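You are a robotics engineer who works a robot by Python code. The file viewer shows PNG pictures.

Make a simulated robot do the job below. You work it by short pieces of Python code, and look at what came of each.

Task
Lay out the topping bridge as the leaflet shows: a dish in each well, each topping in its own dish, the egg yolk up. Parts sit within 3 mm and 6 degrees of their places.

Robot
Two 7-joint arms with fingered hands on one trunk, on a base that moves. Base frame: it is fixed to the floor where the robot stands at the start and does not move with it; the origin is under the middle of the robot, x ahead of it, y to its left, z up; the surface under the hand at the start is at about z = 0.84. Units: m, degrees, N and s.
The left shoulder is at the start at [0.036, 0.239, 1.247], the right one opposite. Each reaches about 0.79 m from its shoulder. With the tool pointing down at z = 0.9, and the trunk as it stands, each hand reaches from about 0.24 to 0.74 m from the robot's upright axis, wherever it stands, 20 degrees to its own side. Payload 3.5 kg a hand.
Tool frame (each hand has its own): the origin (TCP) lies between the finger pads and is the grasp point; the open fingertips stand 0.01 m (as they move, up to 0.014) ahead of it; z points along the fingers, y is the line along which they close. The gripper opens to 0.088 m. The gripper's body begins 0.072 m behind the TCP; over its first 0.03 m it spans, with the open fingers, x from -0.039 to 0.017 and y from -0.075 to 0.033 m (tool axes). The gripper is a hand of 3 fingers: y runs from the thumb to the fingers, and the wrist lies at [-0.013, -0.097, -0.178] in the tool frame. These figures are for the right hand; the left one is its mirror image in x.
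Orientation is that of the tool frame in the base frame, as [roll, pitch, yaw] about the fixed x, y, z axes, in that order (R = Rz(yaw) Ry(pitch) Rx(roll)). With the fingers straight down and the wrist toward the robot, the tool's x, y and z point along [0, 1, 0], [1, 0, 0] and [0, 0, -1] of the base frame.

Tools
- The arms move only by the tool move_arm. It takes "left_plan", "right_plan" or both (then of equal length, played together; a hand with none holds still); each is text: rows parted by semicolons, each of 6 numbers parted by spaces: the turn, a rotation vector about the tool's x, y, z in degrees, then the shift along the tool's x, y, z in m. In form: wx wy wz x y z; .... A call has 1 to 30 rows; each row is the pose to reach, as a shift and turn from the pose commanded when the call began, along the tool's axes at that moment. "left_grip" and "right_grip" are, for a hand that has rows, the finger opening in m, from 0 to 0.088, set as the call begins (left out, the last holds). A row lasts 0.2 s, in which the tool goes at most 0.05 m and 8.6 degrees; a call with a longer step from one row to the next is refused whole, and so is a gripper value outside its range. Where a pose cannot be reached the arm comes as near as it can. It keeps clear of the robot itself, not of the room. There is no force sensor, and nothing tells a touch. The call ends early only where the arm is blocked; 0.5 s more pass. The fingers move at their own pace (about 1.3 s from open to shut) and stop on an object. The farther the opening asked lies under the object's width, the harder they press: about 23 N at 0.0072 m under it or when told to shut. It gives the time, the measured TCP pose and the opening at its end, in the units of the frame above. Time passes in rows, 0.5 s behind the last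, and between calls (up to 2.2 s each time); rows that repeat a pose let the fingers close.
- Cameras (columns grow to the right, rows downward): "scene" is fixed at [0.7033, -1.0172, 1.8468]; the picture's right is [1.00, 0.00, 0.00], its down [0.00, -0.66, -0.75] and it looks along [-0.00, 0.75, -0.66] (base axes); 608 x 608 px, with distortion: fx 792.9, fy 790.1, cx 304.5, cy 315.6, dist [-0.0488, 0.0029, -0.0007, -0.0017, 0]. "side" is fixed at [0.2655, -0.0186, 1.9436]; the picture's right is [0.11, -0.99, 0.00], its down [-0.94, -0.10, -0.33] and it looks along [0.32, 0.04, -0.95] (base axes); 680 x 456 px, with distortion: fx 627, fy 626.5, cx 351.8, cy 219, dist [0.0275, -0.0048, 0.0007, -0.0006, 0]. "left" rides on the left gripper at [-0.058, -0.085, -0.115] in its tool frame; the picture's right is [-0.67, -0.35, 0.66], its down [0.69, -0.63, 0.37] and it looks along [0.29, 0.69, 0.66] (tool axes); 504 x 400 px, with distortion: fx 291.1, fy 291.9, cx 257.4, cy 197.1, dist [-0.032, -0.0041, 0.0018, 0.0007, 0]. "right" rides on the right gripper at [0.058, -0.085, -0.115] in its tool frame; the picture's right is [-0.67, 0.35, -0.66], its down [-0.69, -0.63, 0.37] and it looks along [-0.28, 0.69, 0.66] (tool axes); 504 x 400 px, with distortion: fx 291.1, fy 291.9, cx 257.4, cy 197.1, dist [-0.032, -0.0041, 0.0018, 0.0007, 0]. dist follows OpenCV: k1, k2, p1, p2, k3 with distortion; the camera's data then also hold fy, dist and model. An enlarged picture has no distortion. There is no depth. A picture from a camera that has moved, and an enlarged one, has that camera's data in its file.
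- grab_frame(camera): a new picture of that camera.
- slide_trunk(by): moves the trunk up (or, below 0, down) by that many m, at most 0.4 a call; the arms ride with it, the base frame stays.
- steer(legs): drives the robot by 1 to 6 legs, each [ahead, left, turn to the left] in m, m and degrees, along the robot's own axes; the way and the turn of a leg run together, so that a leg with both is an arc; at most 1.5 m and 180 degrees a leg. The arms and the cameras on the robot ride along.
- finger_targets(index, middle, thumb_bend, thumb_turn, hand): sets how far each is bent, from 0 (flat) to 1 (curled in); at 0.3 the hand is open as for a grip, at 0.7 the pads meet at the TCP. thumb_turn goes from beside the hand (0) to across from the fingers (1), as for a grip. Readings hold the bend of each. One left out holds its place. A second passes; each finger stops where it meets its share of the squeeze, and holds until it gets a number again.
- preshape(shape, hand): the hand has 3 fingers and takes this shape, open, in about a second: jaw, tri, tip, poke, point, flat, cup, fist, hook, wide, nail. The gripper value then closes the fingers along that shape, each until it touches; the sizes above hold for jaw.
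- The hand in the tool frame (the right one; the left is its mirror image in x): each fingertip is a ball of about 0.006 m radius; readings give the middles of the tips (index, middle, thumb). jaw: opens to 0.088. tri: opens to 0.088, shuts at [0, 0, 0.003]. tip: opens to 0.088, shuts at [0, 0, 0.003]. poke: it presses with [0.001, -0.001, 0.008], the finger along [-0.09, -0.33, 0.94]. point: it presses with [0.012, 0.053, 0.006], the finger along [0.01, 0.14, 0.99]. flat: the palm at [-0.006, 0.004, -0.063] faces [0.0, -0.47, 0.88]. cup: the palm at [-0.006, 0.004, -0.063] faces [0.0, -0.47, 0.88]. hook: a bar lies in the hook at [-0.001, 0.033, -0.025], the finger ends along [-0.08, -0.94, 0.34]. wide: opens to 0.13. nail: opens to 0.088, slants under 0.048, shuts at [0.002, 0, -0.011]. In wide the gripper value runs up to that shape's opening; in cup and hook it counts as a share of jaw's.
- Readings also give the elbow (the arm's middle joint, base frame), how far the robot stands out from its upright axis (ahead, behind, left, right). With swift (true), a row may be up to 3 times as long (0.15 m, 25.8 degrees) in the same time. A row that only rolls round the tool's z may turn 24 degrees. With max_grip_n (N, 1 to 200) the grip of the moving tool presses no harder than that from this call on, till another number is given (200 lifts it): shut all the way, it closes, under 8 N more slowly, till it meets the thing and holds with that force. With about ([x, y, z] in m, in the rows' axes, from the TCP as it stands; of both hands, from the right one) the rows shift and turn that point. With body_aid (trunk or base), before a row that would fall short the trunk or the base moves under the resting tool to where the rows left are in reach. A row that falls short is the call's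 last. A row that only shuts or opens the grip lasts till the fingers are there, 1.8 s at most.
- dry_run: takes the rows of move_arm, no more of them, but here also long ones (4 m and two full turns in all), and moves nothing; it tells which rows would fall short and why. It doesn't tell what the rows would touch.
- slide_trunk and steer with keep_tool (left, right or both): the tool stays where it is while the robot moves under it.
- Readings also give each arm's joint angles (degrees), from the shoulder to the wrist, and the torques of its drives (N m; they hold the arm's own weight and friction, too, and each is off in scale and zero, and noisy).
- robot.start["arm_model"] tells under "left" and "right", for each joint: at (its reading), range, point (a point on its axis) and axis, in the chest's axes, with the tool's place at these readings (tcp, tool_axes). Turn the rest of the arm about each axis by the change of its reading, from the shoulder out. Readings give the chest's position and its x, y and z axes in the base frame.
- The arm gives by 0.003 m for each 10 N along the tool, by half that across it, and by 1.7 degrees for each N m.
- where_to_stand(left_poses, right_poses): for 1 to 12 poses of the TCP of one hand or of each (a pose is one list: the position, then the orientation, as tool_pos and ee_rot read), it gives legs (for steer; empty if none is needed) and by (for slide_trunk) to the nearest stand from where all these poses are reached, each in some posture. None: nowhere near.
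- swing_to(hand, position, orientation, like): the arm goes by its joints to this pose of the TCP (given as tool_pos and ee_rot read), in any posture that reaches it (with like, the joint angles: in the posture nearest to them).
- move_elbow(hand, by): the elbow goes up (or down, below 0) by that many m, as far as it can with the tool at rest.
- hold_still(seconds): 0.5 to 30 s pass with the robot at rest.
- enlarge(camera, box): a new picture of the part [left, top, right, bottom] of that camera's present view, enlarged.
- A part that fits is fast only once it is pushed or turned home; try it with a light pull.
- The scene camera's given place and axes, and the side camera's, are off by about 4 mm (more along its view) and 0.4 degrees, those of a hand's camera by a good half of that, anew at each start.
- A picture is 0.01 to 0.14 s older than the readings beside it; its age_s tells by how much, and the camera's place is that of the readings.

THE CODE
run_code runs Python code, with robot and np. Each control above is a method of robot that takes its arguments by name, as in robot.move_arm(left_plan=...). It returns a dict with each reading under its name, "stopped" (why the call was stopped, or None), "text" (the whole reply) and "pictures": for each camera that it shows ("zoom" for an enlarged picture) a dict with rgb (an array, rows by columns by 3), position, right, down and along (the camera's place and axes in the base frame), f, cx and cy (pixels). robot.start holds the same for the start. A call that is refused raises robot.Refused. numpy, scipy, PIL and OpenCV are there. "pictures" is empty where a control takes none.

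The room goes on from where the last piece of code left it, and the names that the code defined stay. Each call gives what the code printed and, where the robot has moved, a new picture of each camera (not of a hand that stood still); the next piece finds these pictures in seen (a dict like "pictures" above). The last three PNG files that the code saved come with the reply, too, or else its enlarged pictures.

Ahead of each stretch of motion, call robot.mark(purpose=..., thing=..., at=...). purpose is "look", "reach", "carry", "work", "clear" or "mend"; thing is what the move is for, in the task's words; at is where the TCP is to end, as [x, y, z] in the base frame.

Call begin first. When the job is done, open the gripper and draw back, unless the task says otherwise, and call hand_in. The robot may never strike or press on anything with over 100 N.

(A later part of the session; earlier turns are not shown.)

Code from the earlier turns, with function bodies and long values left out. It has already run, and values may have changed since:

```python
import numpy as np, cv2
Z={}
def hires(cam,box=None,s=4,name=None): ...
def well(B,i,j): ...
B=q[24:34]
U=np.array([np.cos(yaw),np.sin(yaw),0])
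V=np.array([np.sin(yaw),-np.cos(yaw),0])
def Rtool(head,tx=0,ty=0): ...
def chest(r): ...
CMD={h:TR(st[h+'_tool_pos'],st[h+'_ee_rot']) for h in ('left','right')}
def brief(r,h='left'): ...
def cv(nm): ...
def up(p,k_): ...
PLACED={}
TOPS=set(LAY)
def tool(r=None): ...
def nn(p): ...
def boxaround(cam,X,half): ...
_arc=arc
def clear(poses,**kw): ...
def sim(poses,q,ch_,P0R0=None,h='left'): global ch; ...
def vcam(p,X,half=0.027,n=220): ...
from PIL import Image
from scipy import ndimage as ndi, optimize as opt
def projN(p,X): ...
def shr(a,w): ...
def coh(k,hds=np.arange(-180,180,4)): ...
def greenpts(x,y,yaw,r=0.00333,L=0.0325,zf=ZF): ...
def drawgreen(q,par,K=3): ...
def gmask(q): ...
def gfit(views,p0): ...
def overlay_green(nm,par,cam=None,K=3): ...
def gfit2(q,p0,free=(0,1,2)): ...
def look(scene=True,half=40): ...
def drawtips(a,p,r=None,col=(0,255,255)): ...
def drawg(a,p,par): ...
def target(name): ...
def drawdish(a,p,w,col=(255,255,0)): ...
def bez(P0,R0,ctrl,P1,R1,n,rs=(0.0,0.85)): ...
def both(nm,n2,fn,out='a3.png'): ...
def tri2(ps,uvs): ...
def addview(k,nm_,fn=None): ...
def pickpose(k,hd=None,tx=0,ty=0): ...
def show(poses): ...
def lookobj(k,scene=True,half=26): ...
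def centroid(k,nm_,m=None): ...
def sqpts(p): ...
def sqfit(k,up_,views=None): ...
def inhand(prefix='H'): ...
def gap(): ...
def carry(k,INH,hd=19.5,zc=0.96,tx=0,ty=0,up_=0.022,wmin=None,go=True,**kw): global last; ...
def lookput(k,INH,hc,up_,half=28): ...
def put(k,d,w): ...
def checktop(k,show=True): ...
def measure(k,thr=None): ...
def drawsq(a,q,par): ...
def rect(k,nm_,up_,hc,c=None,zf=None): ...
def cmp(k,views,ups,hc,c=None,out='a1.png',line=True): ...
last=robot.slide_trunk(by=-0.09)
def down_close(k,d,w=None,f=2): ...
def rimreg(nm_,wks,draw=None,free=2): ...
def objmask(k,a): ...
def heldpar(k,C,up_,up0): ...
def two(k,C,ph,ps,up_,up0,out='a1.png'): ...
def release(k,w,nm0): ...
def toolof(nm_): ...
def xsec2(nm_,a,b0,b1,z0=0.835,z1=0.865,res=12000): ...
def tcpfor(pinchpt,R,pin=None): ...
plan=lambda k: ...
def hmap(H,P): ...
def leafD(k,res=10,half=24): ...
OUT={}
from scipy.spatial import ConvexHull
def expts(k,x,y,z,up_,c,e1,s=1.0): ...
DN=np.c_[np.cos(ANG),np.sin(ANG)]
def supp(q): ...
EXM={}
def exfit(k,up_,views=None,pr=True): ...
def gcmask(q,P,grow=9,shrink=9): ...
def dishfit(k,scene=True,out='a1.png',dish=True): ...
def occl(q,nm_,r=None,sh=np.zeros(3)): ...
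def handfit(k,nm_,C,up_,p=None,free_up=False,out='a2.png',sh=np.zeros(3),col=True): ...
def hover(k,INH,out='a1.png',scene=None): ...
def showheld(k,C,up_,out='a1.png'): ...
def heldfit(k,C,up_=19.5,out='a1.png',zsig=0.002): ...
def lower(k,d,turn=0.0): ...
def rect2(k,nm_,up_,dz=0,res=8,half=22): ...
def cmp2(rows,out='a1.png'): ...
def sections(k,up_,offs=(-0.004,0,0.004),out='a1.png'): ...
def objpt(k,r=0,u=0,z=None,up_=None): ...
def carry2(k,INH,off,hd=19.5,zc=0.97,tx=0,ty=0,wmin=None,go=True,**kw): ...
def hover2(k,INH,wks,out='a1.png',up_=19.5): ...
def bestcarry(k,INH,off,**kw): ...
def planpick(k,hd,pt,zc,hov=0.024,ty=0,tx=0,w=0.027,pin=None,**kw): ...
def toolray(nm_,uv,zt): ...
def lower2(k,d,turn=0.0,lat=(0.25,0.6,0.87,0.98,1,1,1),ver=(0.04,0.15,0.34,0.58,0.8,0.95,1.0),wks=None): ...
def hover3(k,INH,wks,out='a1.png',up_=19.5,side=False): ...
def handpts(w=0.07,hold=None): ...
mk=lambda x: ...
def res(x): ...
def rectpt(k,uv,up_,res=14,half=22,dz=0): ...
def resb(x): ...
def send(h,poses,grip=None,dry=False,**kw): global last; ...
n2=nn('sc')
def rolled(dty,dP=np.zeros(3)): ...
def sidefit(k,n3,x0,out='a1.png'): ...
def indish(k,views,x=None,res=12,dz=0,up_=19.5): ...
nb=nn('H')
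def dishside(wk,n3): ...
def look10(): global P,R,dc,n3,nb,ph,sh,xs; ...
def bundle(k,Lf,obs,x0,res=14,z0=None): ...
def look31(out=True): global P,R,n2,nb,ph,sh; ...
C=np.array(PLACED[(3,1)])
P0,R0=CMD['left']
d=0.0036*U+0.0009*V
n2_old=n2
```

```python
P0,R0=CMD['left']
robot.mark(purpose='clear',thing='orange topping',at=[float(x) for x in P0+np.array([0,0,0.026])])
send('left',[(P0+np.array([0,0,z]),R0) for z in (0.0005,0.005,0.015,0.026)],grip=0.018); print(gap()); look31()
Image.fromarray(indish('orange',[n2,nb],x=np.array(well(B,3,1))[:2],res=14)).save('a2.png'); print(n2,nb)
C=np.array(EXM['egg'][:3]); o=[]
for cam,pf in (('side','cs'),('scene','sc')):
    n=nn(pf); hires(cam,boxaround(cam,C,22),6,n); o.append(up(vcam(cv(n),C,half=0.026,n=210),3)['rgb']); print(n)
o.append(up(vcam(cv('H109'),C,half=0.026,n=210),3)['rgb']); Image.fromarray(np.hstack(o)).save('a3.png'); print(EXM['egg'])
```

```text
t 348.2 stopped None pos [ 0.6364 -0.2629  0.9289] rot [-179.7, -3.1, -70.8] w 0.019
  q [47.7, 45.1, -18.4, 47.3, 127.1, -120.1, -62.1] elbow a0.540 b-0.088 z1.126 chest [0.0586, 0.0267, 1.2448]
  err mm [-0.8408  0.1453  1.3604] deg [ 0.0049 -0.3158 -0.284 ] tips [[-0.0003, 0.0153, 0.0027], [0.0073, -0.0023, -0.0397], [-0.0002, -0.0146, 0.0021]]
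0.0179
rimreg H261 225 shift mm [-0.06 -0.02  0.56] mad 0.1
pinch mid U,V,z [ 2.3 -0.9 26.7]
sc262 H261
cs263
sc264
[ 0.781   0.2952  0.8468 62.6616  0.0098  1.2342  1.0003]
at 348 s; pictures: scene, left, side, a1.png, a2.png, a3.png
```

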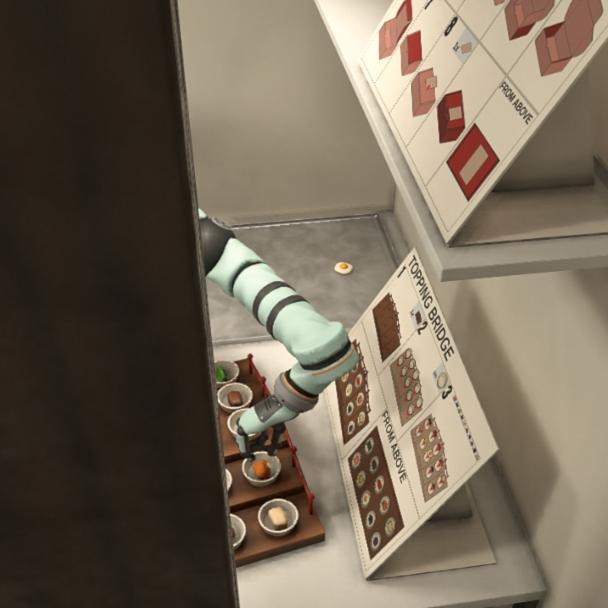

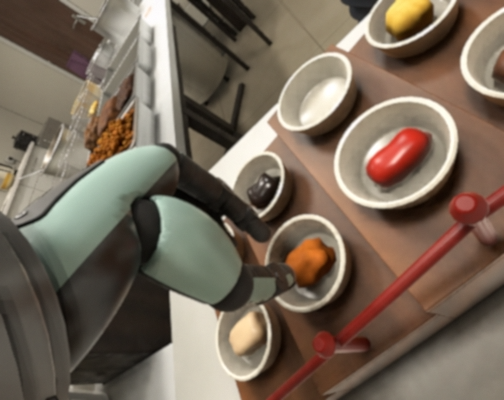

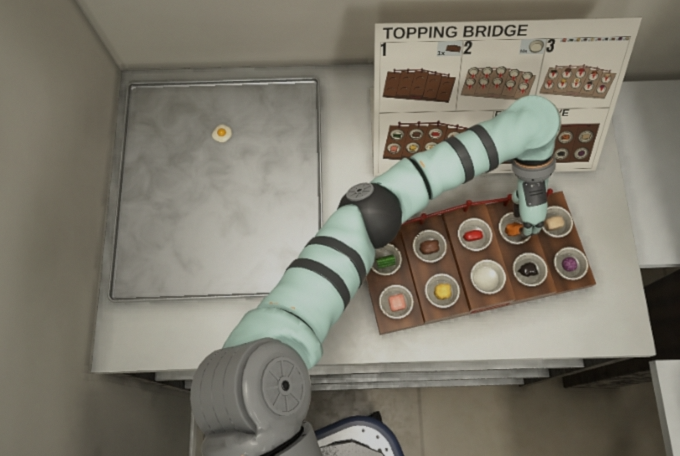

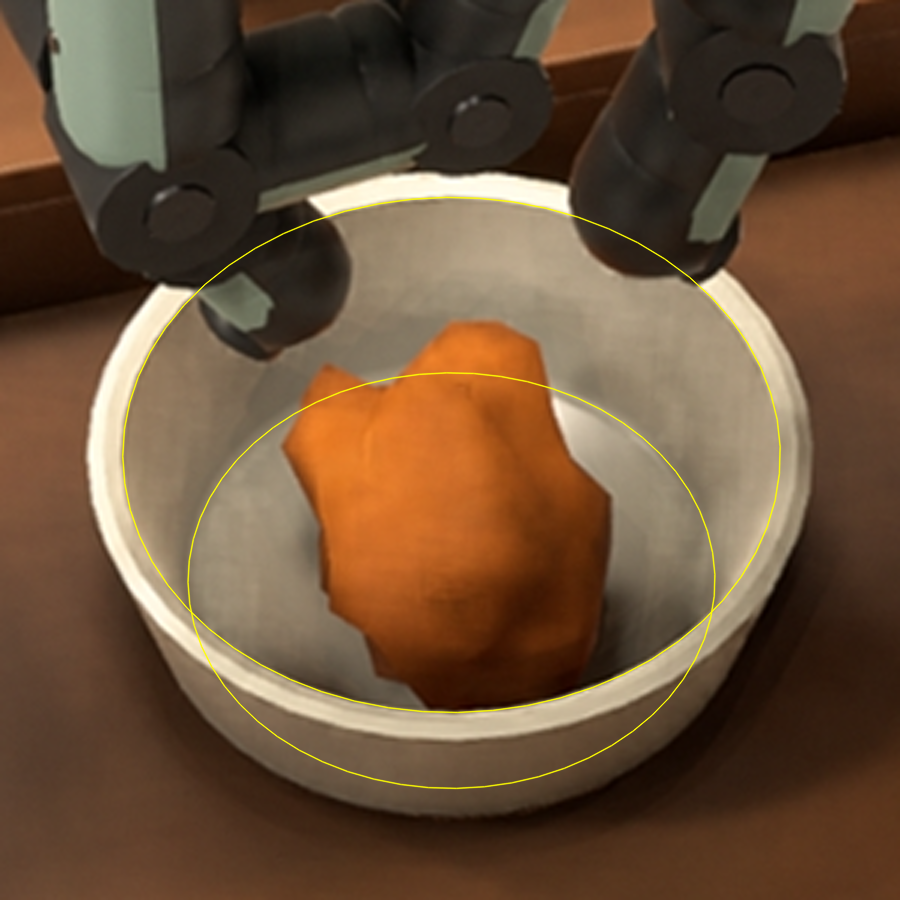

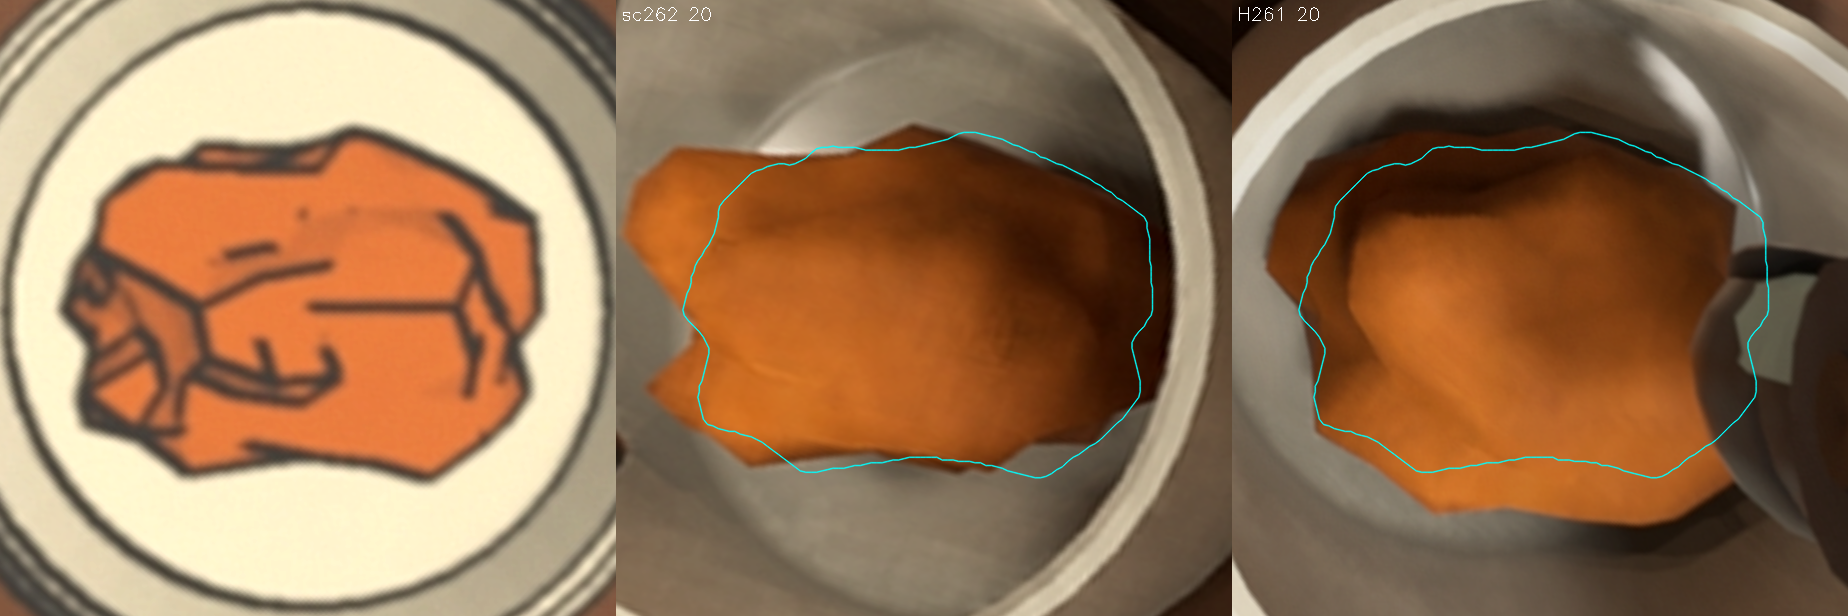

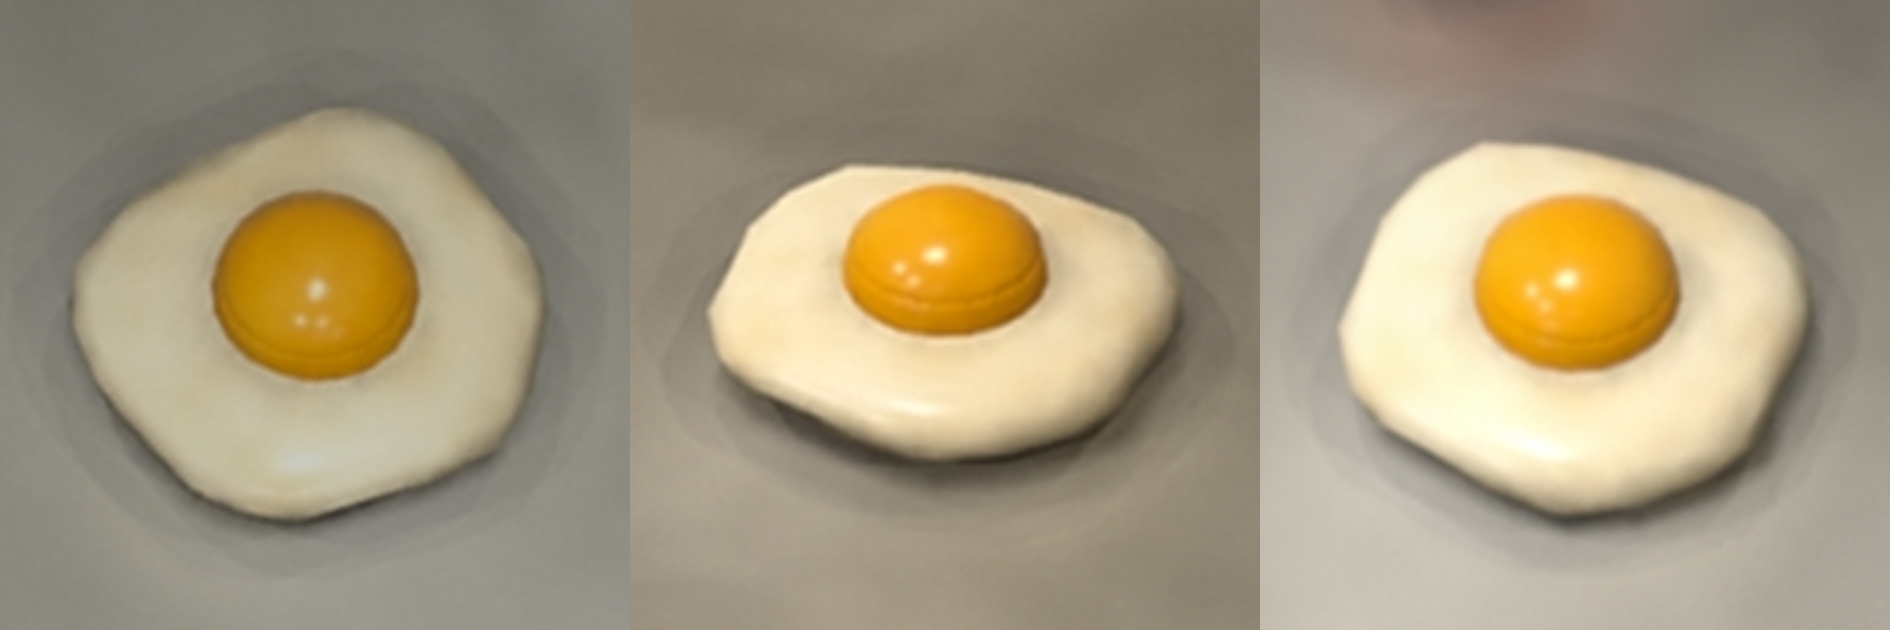

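```python
k='egg'; L=np.clip(leafD(k,12,24)*1.15,0,255).astype(np.uint8)
Image.fromarray(np.hstack([L]+[rect2(k,v,62.7,res=12,half=24) for v in ('cs263','H109')])).save('a1.png')
O=OUT[k][ConvexHull(OUT[k]).vertices]; print(O.min(0),O.max(0))
C=np.array(EXM[k][:3]); qs=[vcam(cv(n),C) for n in ('cs263','sc264','H109')]
mk=lambda x:expts(k,x[0],x[1],x[2],x[3],x[4],1.0,x[5])
for q in qs: q['mask']=gcmask(q,mk(np.r_[C,62.7,0.004,0.99]))
Ss=[supp(q) for q in qs]
for u0 in (62.7,134.7,206.7,278.7,350.7):
    r=opt.least_squares(lambda x:np.concatenate([(projN(q,mk(x)+(np.r_[x[6:8],0] if i==2 else 0))@DN.T).max(0)-s for i,(q,s) in enumerate(zip(qs,Ss))]),np.r_[C,u0,0.004,0.99,0,0],loss='soft_l1',x_scale=[1e-3,1e-3,1e-3,3,1e-3,.05,1e-3,1e-3]); print(np.round(r.x,4),round(float(np.std(r.fun)),2))
Of=OUT[k]; import math
def cent(Pg):
    x,y=Pg[:,0],Pg[:,1]; c=x*np.roll(y,-1)-np.roll(x,-1)*y; A=c.sum()/2; return np.array([((x+np.roll(x,-1))*c).sum(),((y+np.roll(y,-1))*c).sum()])/(6*A)
print('centroid',cent(O)*1000)
for a in range(0,180,10):
    d=np.array([-np.sin(np.radians(a)),np.cos(np.radians(a))]); s=O@d; t=O@np.array([d[1],-d[0]])
    print(a,'heading',round((62.7+a+90)%180-90),'width',round((s.max()-s.min())*1000,1),'mid',round((s.max()+s.min())*500,1),'t at ends',np.round(t[[s.argmax(),s.argmin()]]*1000,1))
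```

```text
[-0.0192 -0.0186] [0.0184 0.0185]
[ 0.7805  0.2951  0.8476 63.1395  0.0054  0.984   0.0002 -0.0007] 1.32
[  0.7806   0.2952   0.8478 161.5461   0.0032   0.9992   0.0002  -0.0005] 2.14
[  0.7805   0.2957   0.8475 242.5159   0.0058   0.9816   0.0001  -0.0007] 2.15
[  0.7805   0.2957   0.8475 245.4238   0.0056   0.9822   0.0001  -0.0007] 2.13
[  0.7805   0.2954   0.8474 335.3867   0.0022   0.9996  -0.      -0.0005] 2.16
centroid [-0.1575  0.1571]
0 heading 63 width 37.1 mid -0.0 t at ends [2.5 4.8]
10 heading 73 width 38.0 mid -0.3 t at ends [0.7 3.1]
20 heading 83 width 38.7 mid -0.2 t at ends [-5.2 -0.3]
30 heading -87 width 39.1 mid 0.3 t at ends [-2.7 -2.8]
40 heading -77 width 39.3 mid 0.4 t at ends [-0.7 -1. ]
50 heading -67 width 39.1 mid 0.5 t at ends [-0.5  1.1]
60 heading -57 width 39.5 mid 0.3 t at ends [0.5 0.8]
70 heading -47 width 39.4 mid 0.3 t at ends [ 2.2 -0.4]
80 heading -37 width 38.6 mid 0.2 t at ends [ 0.3 -2.5]
90 heading -27 width 37.6 mid 0.4 t at ends [ 2.9 -5.8]
100 heading -17 width 38.2 mid -0.1 t at ends [-5.5  5.8]
110 heading -7 width 39.6 mid -0.1 t at ends [-2.5  2.3]
120 heading 3 width 40.0 mid -0.1 t at ends [ 0.5 -0.3]
130 heading 13 width 40.1 mid 0.0 t at ends [-0.3 -0.4]
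140 heading 23 width 39.9 mid 0.0 t at ends [ 1.5 -1.7]
150 heading 33 width 39.4 mid -0.2 t at ends [ 3.  -0.2]
160 heading 43 width 38.7 mid -0.3 t at ends [ 2.9 -2.8]
170 heading 53 width 37.3 mid -0.2 t at ends [-0.4 -6.1]
at 348 s; pictures: a1.png
```

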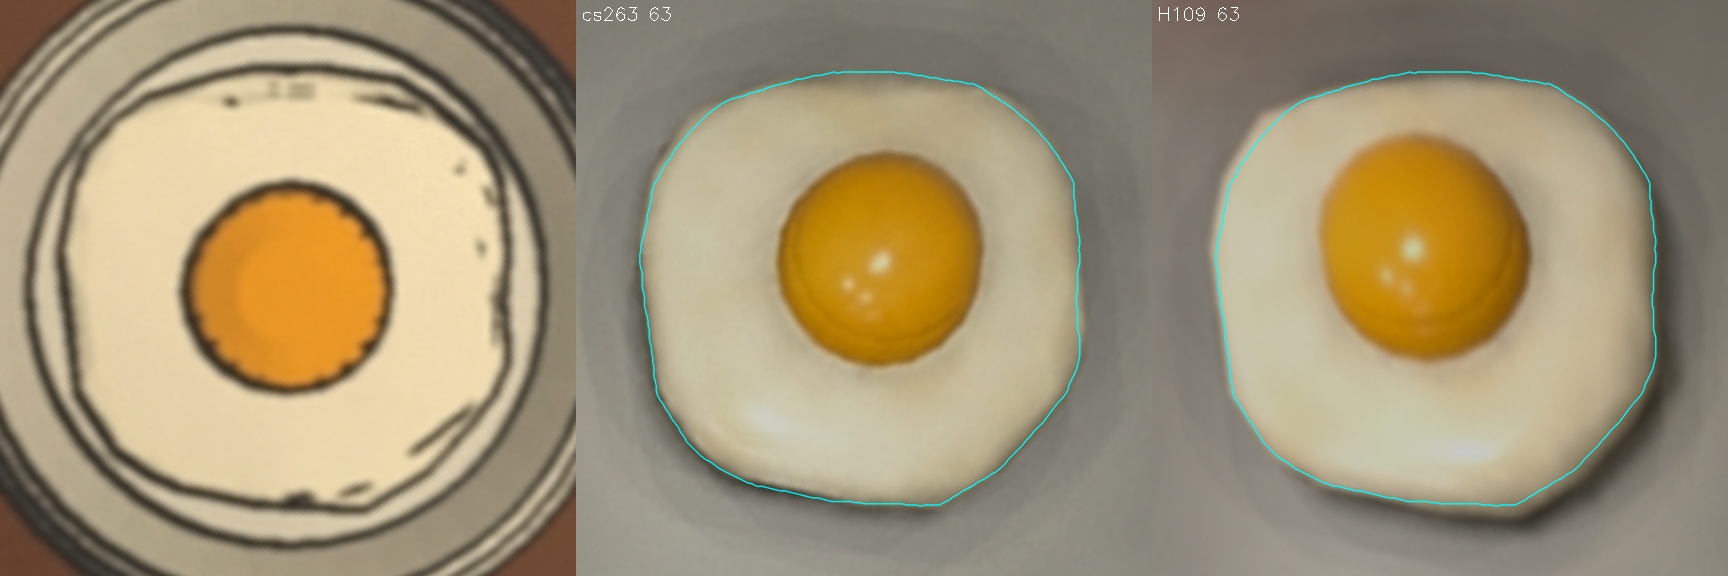

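```python
EXM['egg']=np.r_[0.7805,0.2951,0.8472,63.1,0.0045,1.0,0.984]
P0,R0=CMD['left']; q0=np.array(last['left_joint angles'])
for hd in (-28,):
    Rk=Rtool(hd); Pk=np.r_[EXM['egg'][:2],0.845]; Phov=Pk+np.array([0,0,0.045])
    for bg in (None,-0.12,-0.15):
        ps=_arc(P0,R0,Phov,Rk,0.99,a=0.1,b=0.06,rmin=0.3,bulge=bg,w=8.2,v=0.046)
        print(hd,bg,len(ps),clear(ps,w=0.02,q=q0)); q1,t_=sim(ps+[(Pk,Rk)],q0,chest(last),(P0,R0)); print('    ',t_)
    Rp=Rtool(hd-43.6); Ph=target('egg')+np.array([0,0,0.035])
    for bg in (None,-0.04):
        pc=_arc(Pk+np.array([0,0,0.03]),Rk,Ph,Rp,0.98,a=0.04,b=0.1,rmin=0.3,bulge=bg)
        print(bg,len(pc),clear(pc,w=0.04,q=q1)); print('    ',sim(pc,q1,chest(last),(Pk,Rk))[1])
```

```text
-28 None 21 [('egg', 0.017, 20.0), ('post', 0.0244, 0.3), ('W31', 0.0273, 0.0), ('rail', 0.0297, 0.0), ('wallL', 0.0298, 16.7)]
     q -31 47 44 63 95 -55 -21 | E a0.47 b0.27 z1.09 | zmin 1.089 bmax 0.299 err 0.0000 margin 24(j1) rows 22
-28 -0.12 21 [('egg', 0.017, 20.0), ('post', 0.0205, 2.7), ('wallL', 0.0264, 16.0), ('W31', 0.0273, 0.0), ('rail', 0.0297, 0.0)]
     q -30 46 46 63 93 -57 -21 | E a0.46 b0.27 z1.08 | zmin 1.083 bmax 0.302 err 0.0000 margin 23(j1) rows 22
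-28 -0.15 22 [('egg', 0.017, 21.0), ('post', 0.0194, 2.7), ('wallL', 0.0212, 16.0), ('W31', 0.0271, 0.0), ('rail', 0.0292, 2.3)]
     q -29 45 48 63 92 -59 -21 | E a0.46 b0.26 z1.08 | zmin 1.079 bmax 0.308 err 0.0000 margin 22(j1) rows 23
None 18 [('W20', 0.0089, 17.0), ('egg', 0.0107, 0.0), ('bridge', 0.0269, 17.0), ('table', 0.0277, 0.0), ('wallL', 0.0279, 4.3)]
     q 10 54 -14 118 63 -81 49 | E a0.55 b0.09 z1.07 | zmin 1.068 bmax 0.300 err 0.0000 margin 17(j4) rows 18
-0.04 19 [('W20', 0.0089, 18.0), ('egg', 0.0104, 0.0), ('bridge', 0.0269, 18.0), ('table', 0.0275, 0.0)]
     q 10 54 -14 118 63 -80 49 | E a0.55 b0.09 z1.07 | zmin 1.069 bmax 0.287 err 0.0000 margin 23(j4) rows 19
at 348 s; pictures: none, as the robot has not moved
```

```python
best=None
for bg in (None,-0.08,-0.09,-0.1,-0.11):
    ps=_arc(P0,R0,Phov,Rk,0.985,a=0.1,b=0.06,rmin=0.3,bulge=bg,w=8.2,v=0.046); cl=clear(ps,w=0.02,q=q0)
    m=min([d for n_,d,_ in cl if n_ in('leaflet','wallL')]+[0.04]); print(bg,m,cl)
    if best is None or m>best[0]+0.001: best=(m,bg,ps)
ps=best[2]; print(best[:2])
robot.mark(purpose='reach',thing='egg',at=[float(x) for x in Pk+np.array([0,0,0.004])])
send('left',ps)
last=robot.preshape(shape='nail',hand='left'); brief(last,'left')
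```

```text
None 0.0297 [('egg', 0.017, 20.0), ('post', 0.0214, 2.7), ('W31', 0.0273, 0.0), ('rail', 0.0274, 1.7), ('wallL', 0.0297, 17.0)]
-0.08 0.04 [('egg', 0.017, 20.0), ('post', 0.0231, 2.7), ('W31', 0.0272, 0.0), ('rail', 0.0275, 1.7)]
-0.09 0.0297 [('egg', 0.017, 20.0), ('post', 0.021, 2.7), ('W31', 0.0273, 0.0), ('rail', 0.0274, 1.7), ('wallL', 0.0297, 17.0)]
-0.1 0.0289 [('egg', 0.017, 20.0), ('post', 0.0193, 2.7), ('rail', 0.0273, 1.7), ('W31', 0.0273, 0.0), ('wallL', 0.0289, 16.7)]
-0.11 0.0278 [('egg', 0.017, 20.0), ('post', 0.018, 2.7), ('rail', 0.0271, 2.3), ('W31', 0.0273, 0.0), ('wallL', 0.0278, 16.3)]
(0.04, -0.08)
t 353.5 stopped None pos [0.7814 0.2947 0.891 ] rot [-180.0, 0.0, 62.1] w 0.019
  q [-37.7, 49.7, 47.2, 70.8, 96.6, -59.0, -13.7] elbow a0.463 b0.291 z1.114 chest [0.0586, 0.0286, 1.2448]
  err mm [ 0.9 -0.4  1. ] deg [0.  0.  0.1] tips [[-0.0003, 0.0153, 0.0027], [0.0073, -0.0023, -0.0397], [-0.0002, -0.0146, 0.0021]]
t 354.4 stopped None pos [0.7812 0.2949 0.891 ] rot [-179.9, 0.0, 61.9] w 0.0779
  q [-37.7, 49.7, 47.2, 70.8, 96.7, -59.0, -13.7] elbow a0.466 b0.288 z1.113 chest [0.0585, 0.0287, 1.2448]
  err mm [ 0.7 -0.2  1. ] deg [ 0.047   0.0883 -0.1   ] tips [[0.0004, 0.0488, 0.002], [0.0073, -0.0023, -0.0397], [0.0004, -0.0494, 0.0009]]
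at 355 s; pictures: scene, left, side
```

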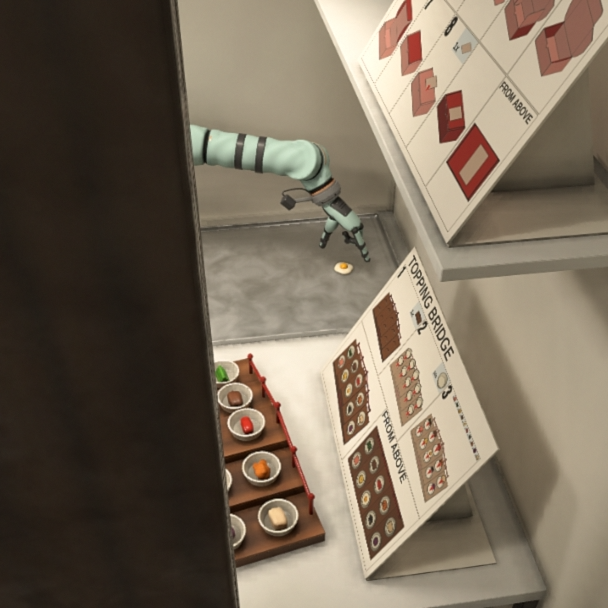

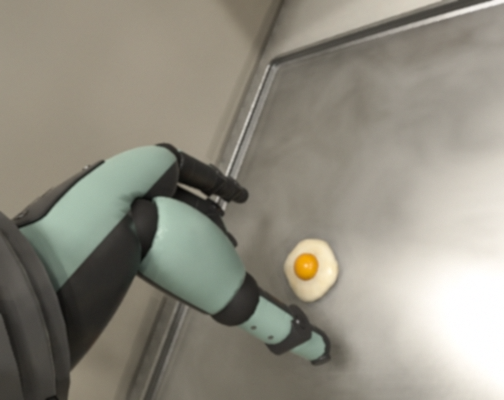

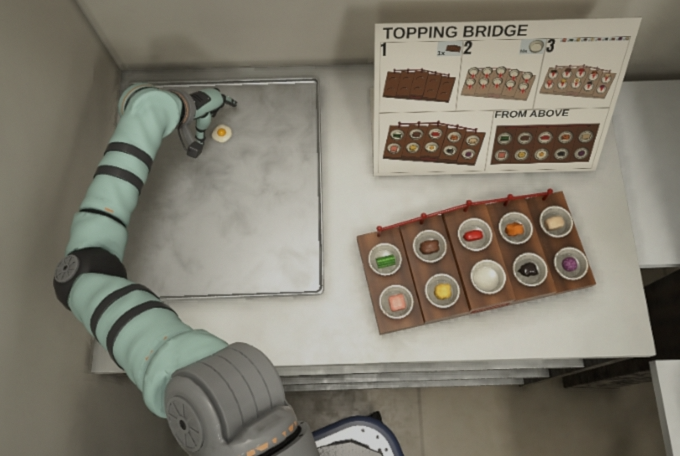

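```python
k='egg'; nm=nn('H'); hires('left',[250,205,375,330],6,nm)
X,u_=handfit(k,nm,np.array(EXM[k][:3]),63.1,col=False,free_up=True,out='a2.png'); P,R=toolof(nm); print(P,CMD['left'][0])
P0,R0=CMD['left']; d=np.r_[X[:2]-P[:2],-0.028]; print(d)
send('left',[(P0+np.r_[d[:2]*s,d[2]*s],R0) for s in (0.15,0.45,0.75,0.94,1.0)],grip=0.047,max_grip_n=5); print(gap())
na=nn('H'); hires('left',[205,180,365,340],5,na); Image.fromarray(Z[na]['rgb']).save('a3.png')
X,u_=handfit(k,na,np.array(EXM[k][:3]),63.1,col=False,free_up=True,out='a2.png')
C=np.array(EXM[k][:3])+np.array([0,0,0.012]); n2=nn('sc'); hires('scene',boxaround('scene',C,30),6,n2); q=up(vcam(cv(n2),C,half=0.05,n=340),3); a=drawtips(q['rgb'].copy(),q); Image.fromarray(a).save('a1.png'); print(n2,na)
```

```text
egg H265 at [0.7804 0.2953 0.8472] up 62.0 in tool [-0.1 -0.2 42.8] n 60 rms 1.3
[0.7808 0.2952 0.89  ] [0.7805 0.2951 0.89  ]
[-0.0003  0.0001 -0.028 ]
t 361.8 stopped None pos [0.7797 0.2935 0.8622] rot [-179.9, 0.0, 61.9] w 0.0474
  q [-34.4, 48.0, 45.5, 67.0, 95.4, -57.0, -17.9] elbow a0.462 b0.282 z1.094 chest [0.0586, 0.0286, 1.2448]
  err mm [-0.4532 -1.6738  0.2   ] deg [ 0.047   0.0883 -0.1   ] tips [[0.0004, 0.0286, -0.0101], [0.0074, -0.0031, -0.0395], [-0.0006, -0.0291, -0.011]]
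0.0457
egg H266 at [0.7801 0.2954 0.8472] up 63.8 in tool [-0.  -0.1 14.8] n 41 rms 1.3
sc267 H266
at 362 s; pictures: scene, left, side, a3.png, a2.png, a1.png
```

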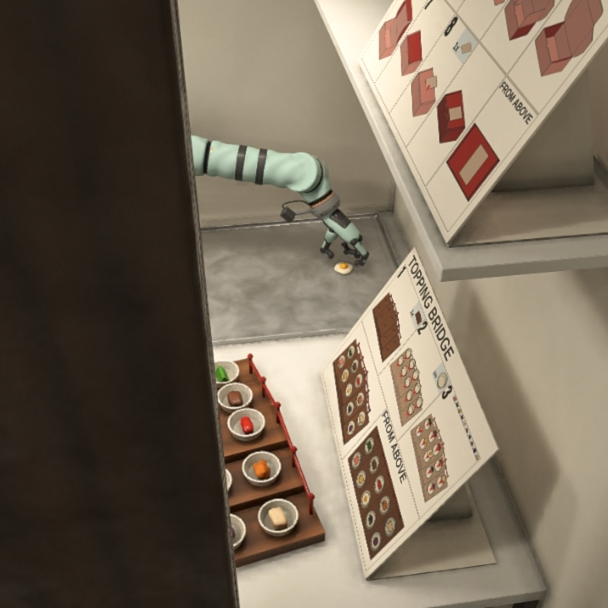

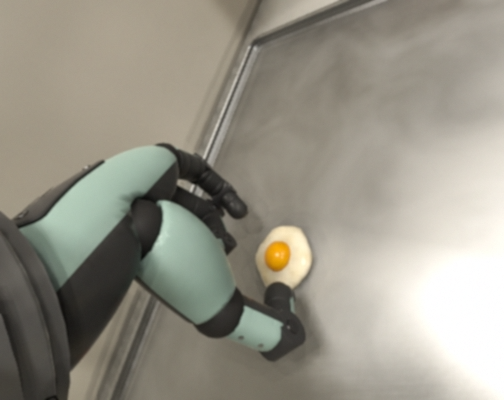

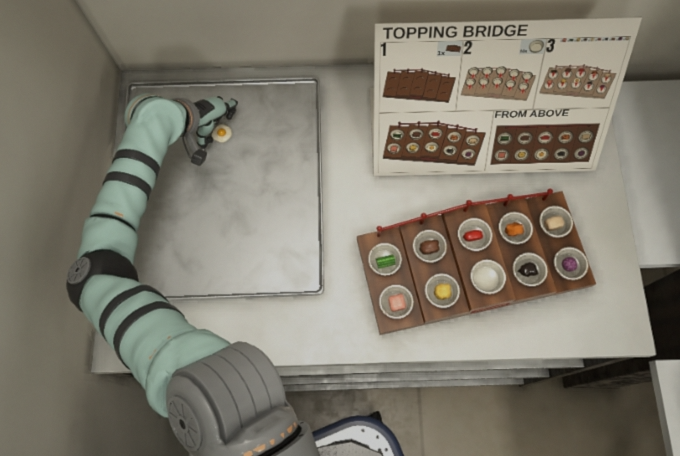

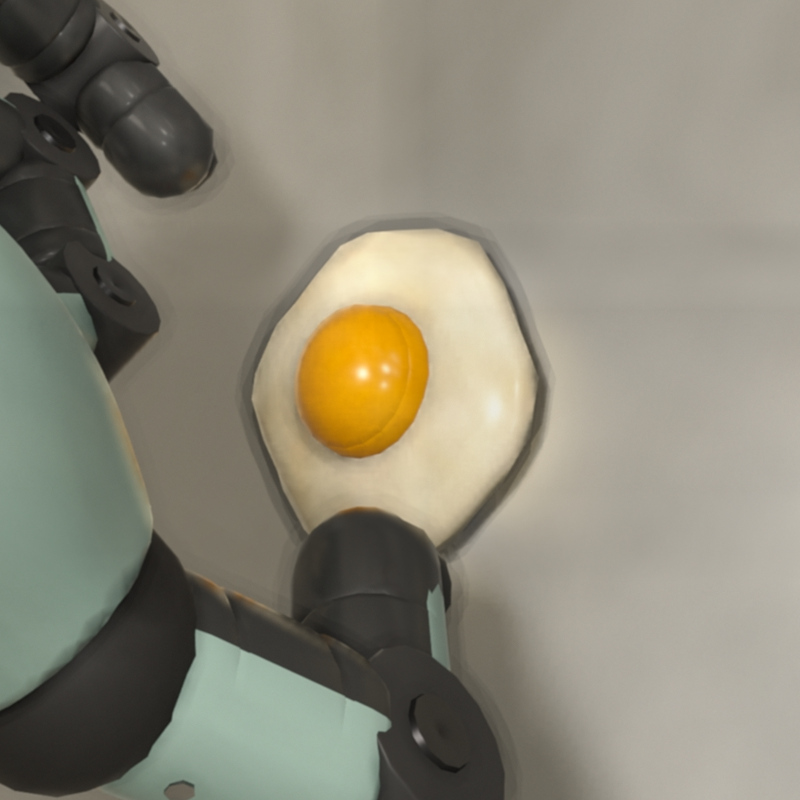

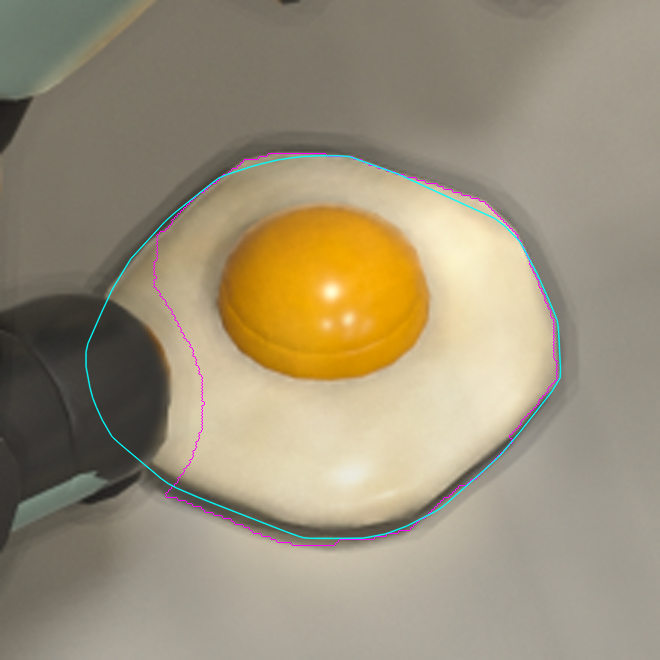

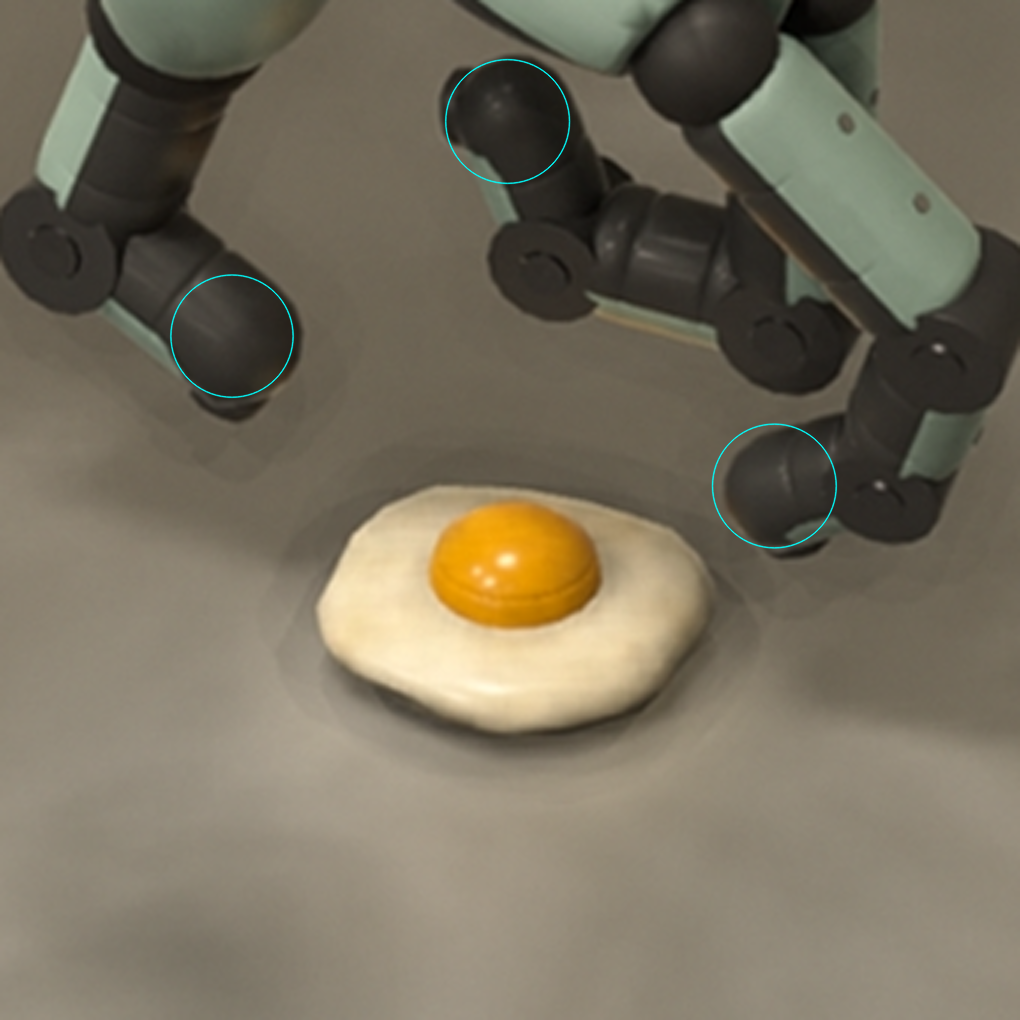

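```python
P0,R0=CMD['left']; dz=0.8403-P0[2]
send('left',[(P0+np.array([0,0,dz*s]),R0) for s in (0.3,0.68,0.92,1.0)]); print(gap())
def lookegg(Cz=None,half=0.04):
    global na,n2
    na=nn('H'); hires('left',[190,180,350,340],5,na)
    P,R=tool(); C=P+np.array([0,0,0.008]); n2=nn('sc'); hires('scene',boxaround('scene',C,30),6,n2); q=up(vcam(cv(n2),C,half=half,n=270),3); return Z[na]['rgb'],q['rgb']
h0,s0=lookegg()
send('left',[CMD['left']],grip=0.0,max_grip_n=5); print(gap())
h1,s1=lookegg()
Image.fromarray(np.hstack([h0,h1])).save('a1.png'); Image.fromarray(np.hstack([s0,s1])).save('a2.png')
```

```text
t 363.1 stopped None pos [0.7801 0.2943 0.8401] rot [-179.9, 0.0, 61.9] w 0.0473
  q [-31.6, 46.9, 44.5, 63.5, 94.9, -55.6, -21.7] elbow a0.464 b0.270 z1.088 chest [0.0582, 0.0285, 1.2448]
  err mm [-0.0532 -0.8738 -0.2   ] deg [ 0.047   0.0883 -0.1   ] tips [[0.0004, 0.0304, -0.0105], [0.0081, -0.0024, -0.0395], [-0.0006, -0.0291, -0.011]]
0.0475
t 364.6 stopped None pos [0.7799 0.2944 0.84  ] rot [-179.9, 0.0, 61.9] w 0.0313
  q [-31.6, 46.9, 44.5, 63.5, 94.8, -55.6, -21.7] elbow a0.464 b0.270 z1.088 chest [0.0582, 0.0285, 1.2448]
  err mm [-0.2532 -0.7738 -0.3   ] deg [ 0.047   0.0883 -0.1   ] tips [[-0.0013, 0.0217, -0.0118], [0.0077, -0.0029, -0.0443], [-0.0007, -0.0227, -0.0124]]
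0.0324
at 365 s; pictures: scene, left, side, a1.png, a2.png
```

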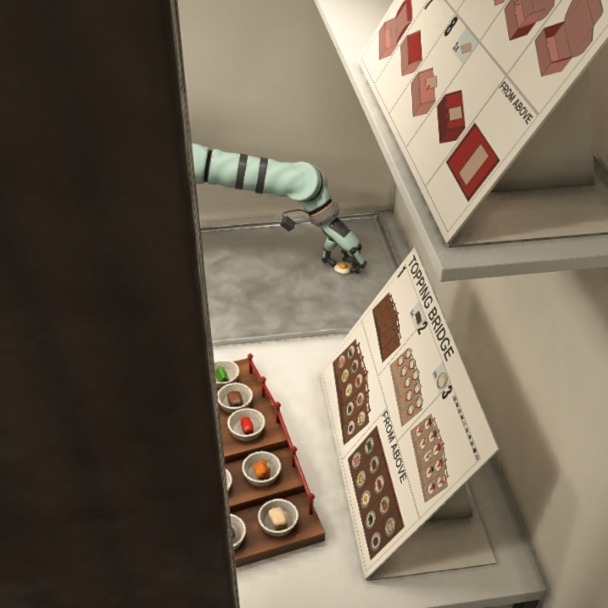

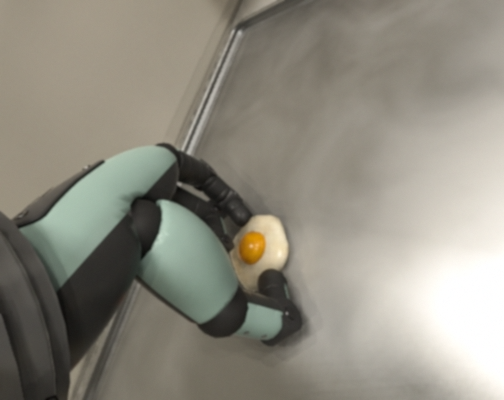

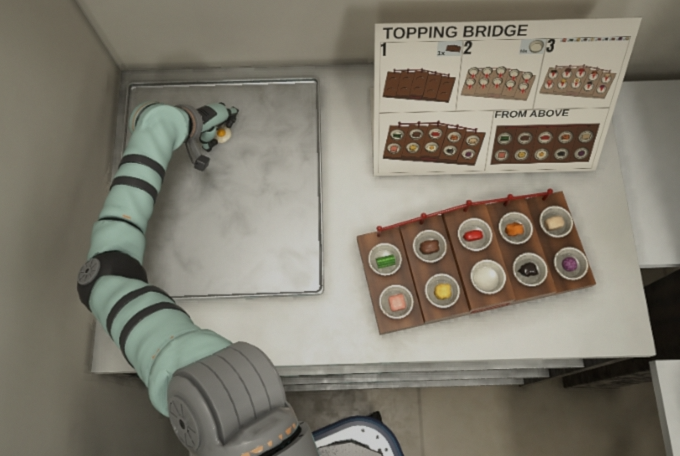

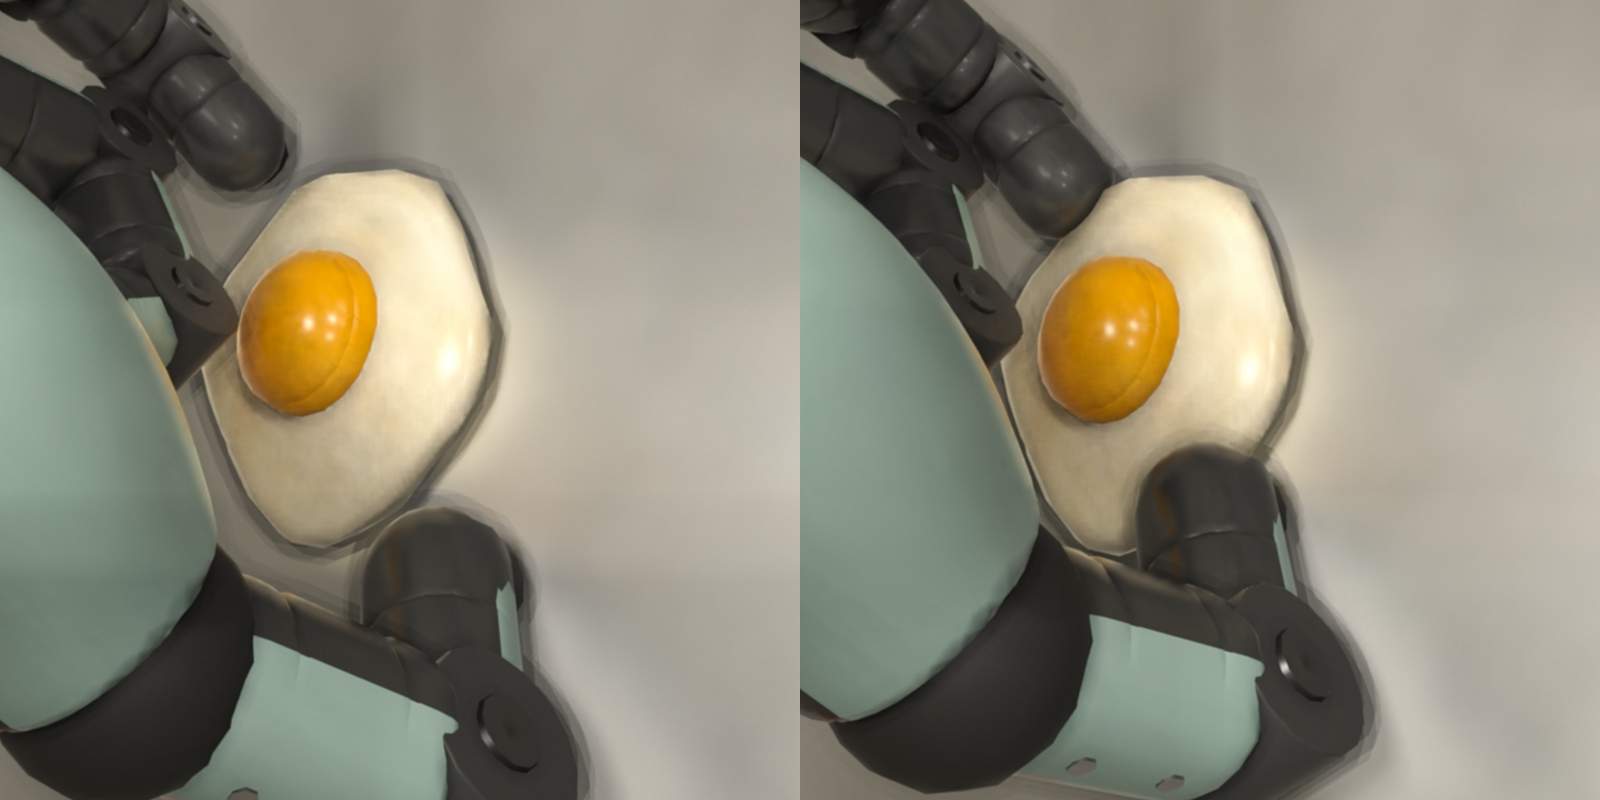

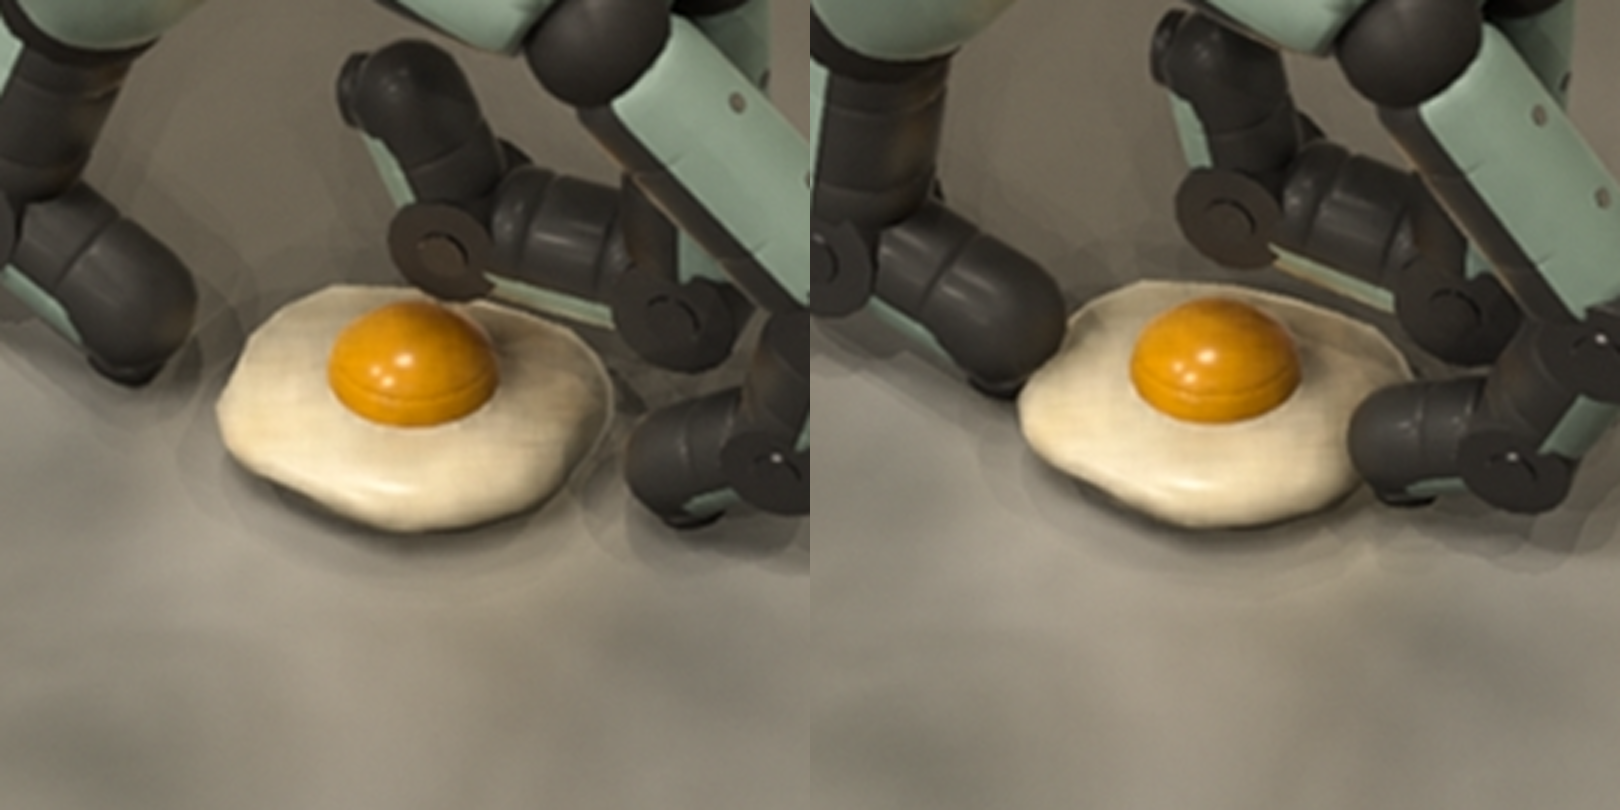

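```python
P0,R0=CMD['left']; TOPS.discard('egg')
robot.mark(purpose='carry',thing='egg',at=[float(x) for x in target('egg')+np.array([0,0,0.011])])
send('left',[(P0+np.array([0,0,z]),R0) for z in (0.001,0.0025,0.005,0.009,0.014)]); print(gap())
h2,s2=lookegg()
Image.fromarray(np.hstack([h1,h2])).save('a1.png'); Image.fromarray(np.hstack([s1,s2])).save('a2.png')
```

```text
t 366.0 stopped None pos [0.7805 0.2927 0.8548] rot [-179.9, 0.0, 62.0] w 0.0306
  q [-33.3, 47.7, 45.0, 65.8, 95.1, -56.4, -19.1] elbow a0.464 b0.276 z1.091 chest [0.0585, 0.0286, 1.2448]
  err mm [ 0.3468 -2.4738  0.5   ] deg [0.0469 0.0883 0.    ] tips [[-0.0013, 0.0217, -0.0118], [0.0073, -0.0016, -0.0479], [-0.0007, -0.0227, -0.0124]]
0.0324
at 366 s; pictures: scene, left, side, a1.png, a2.png
```

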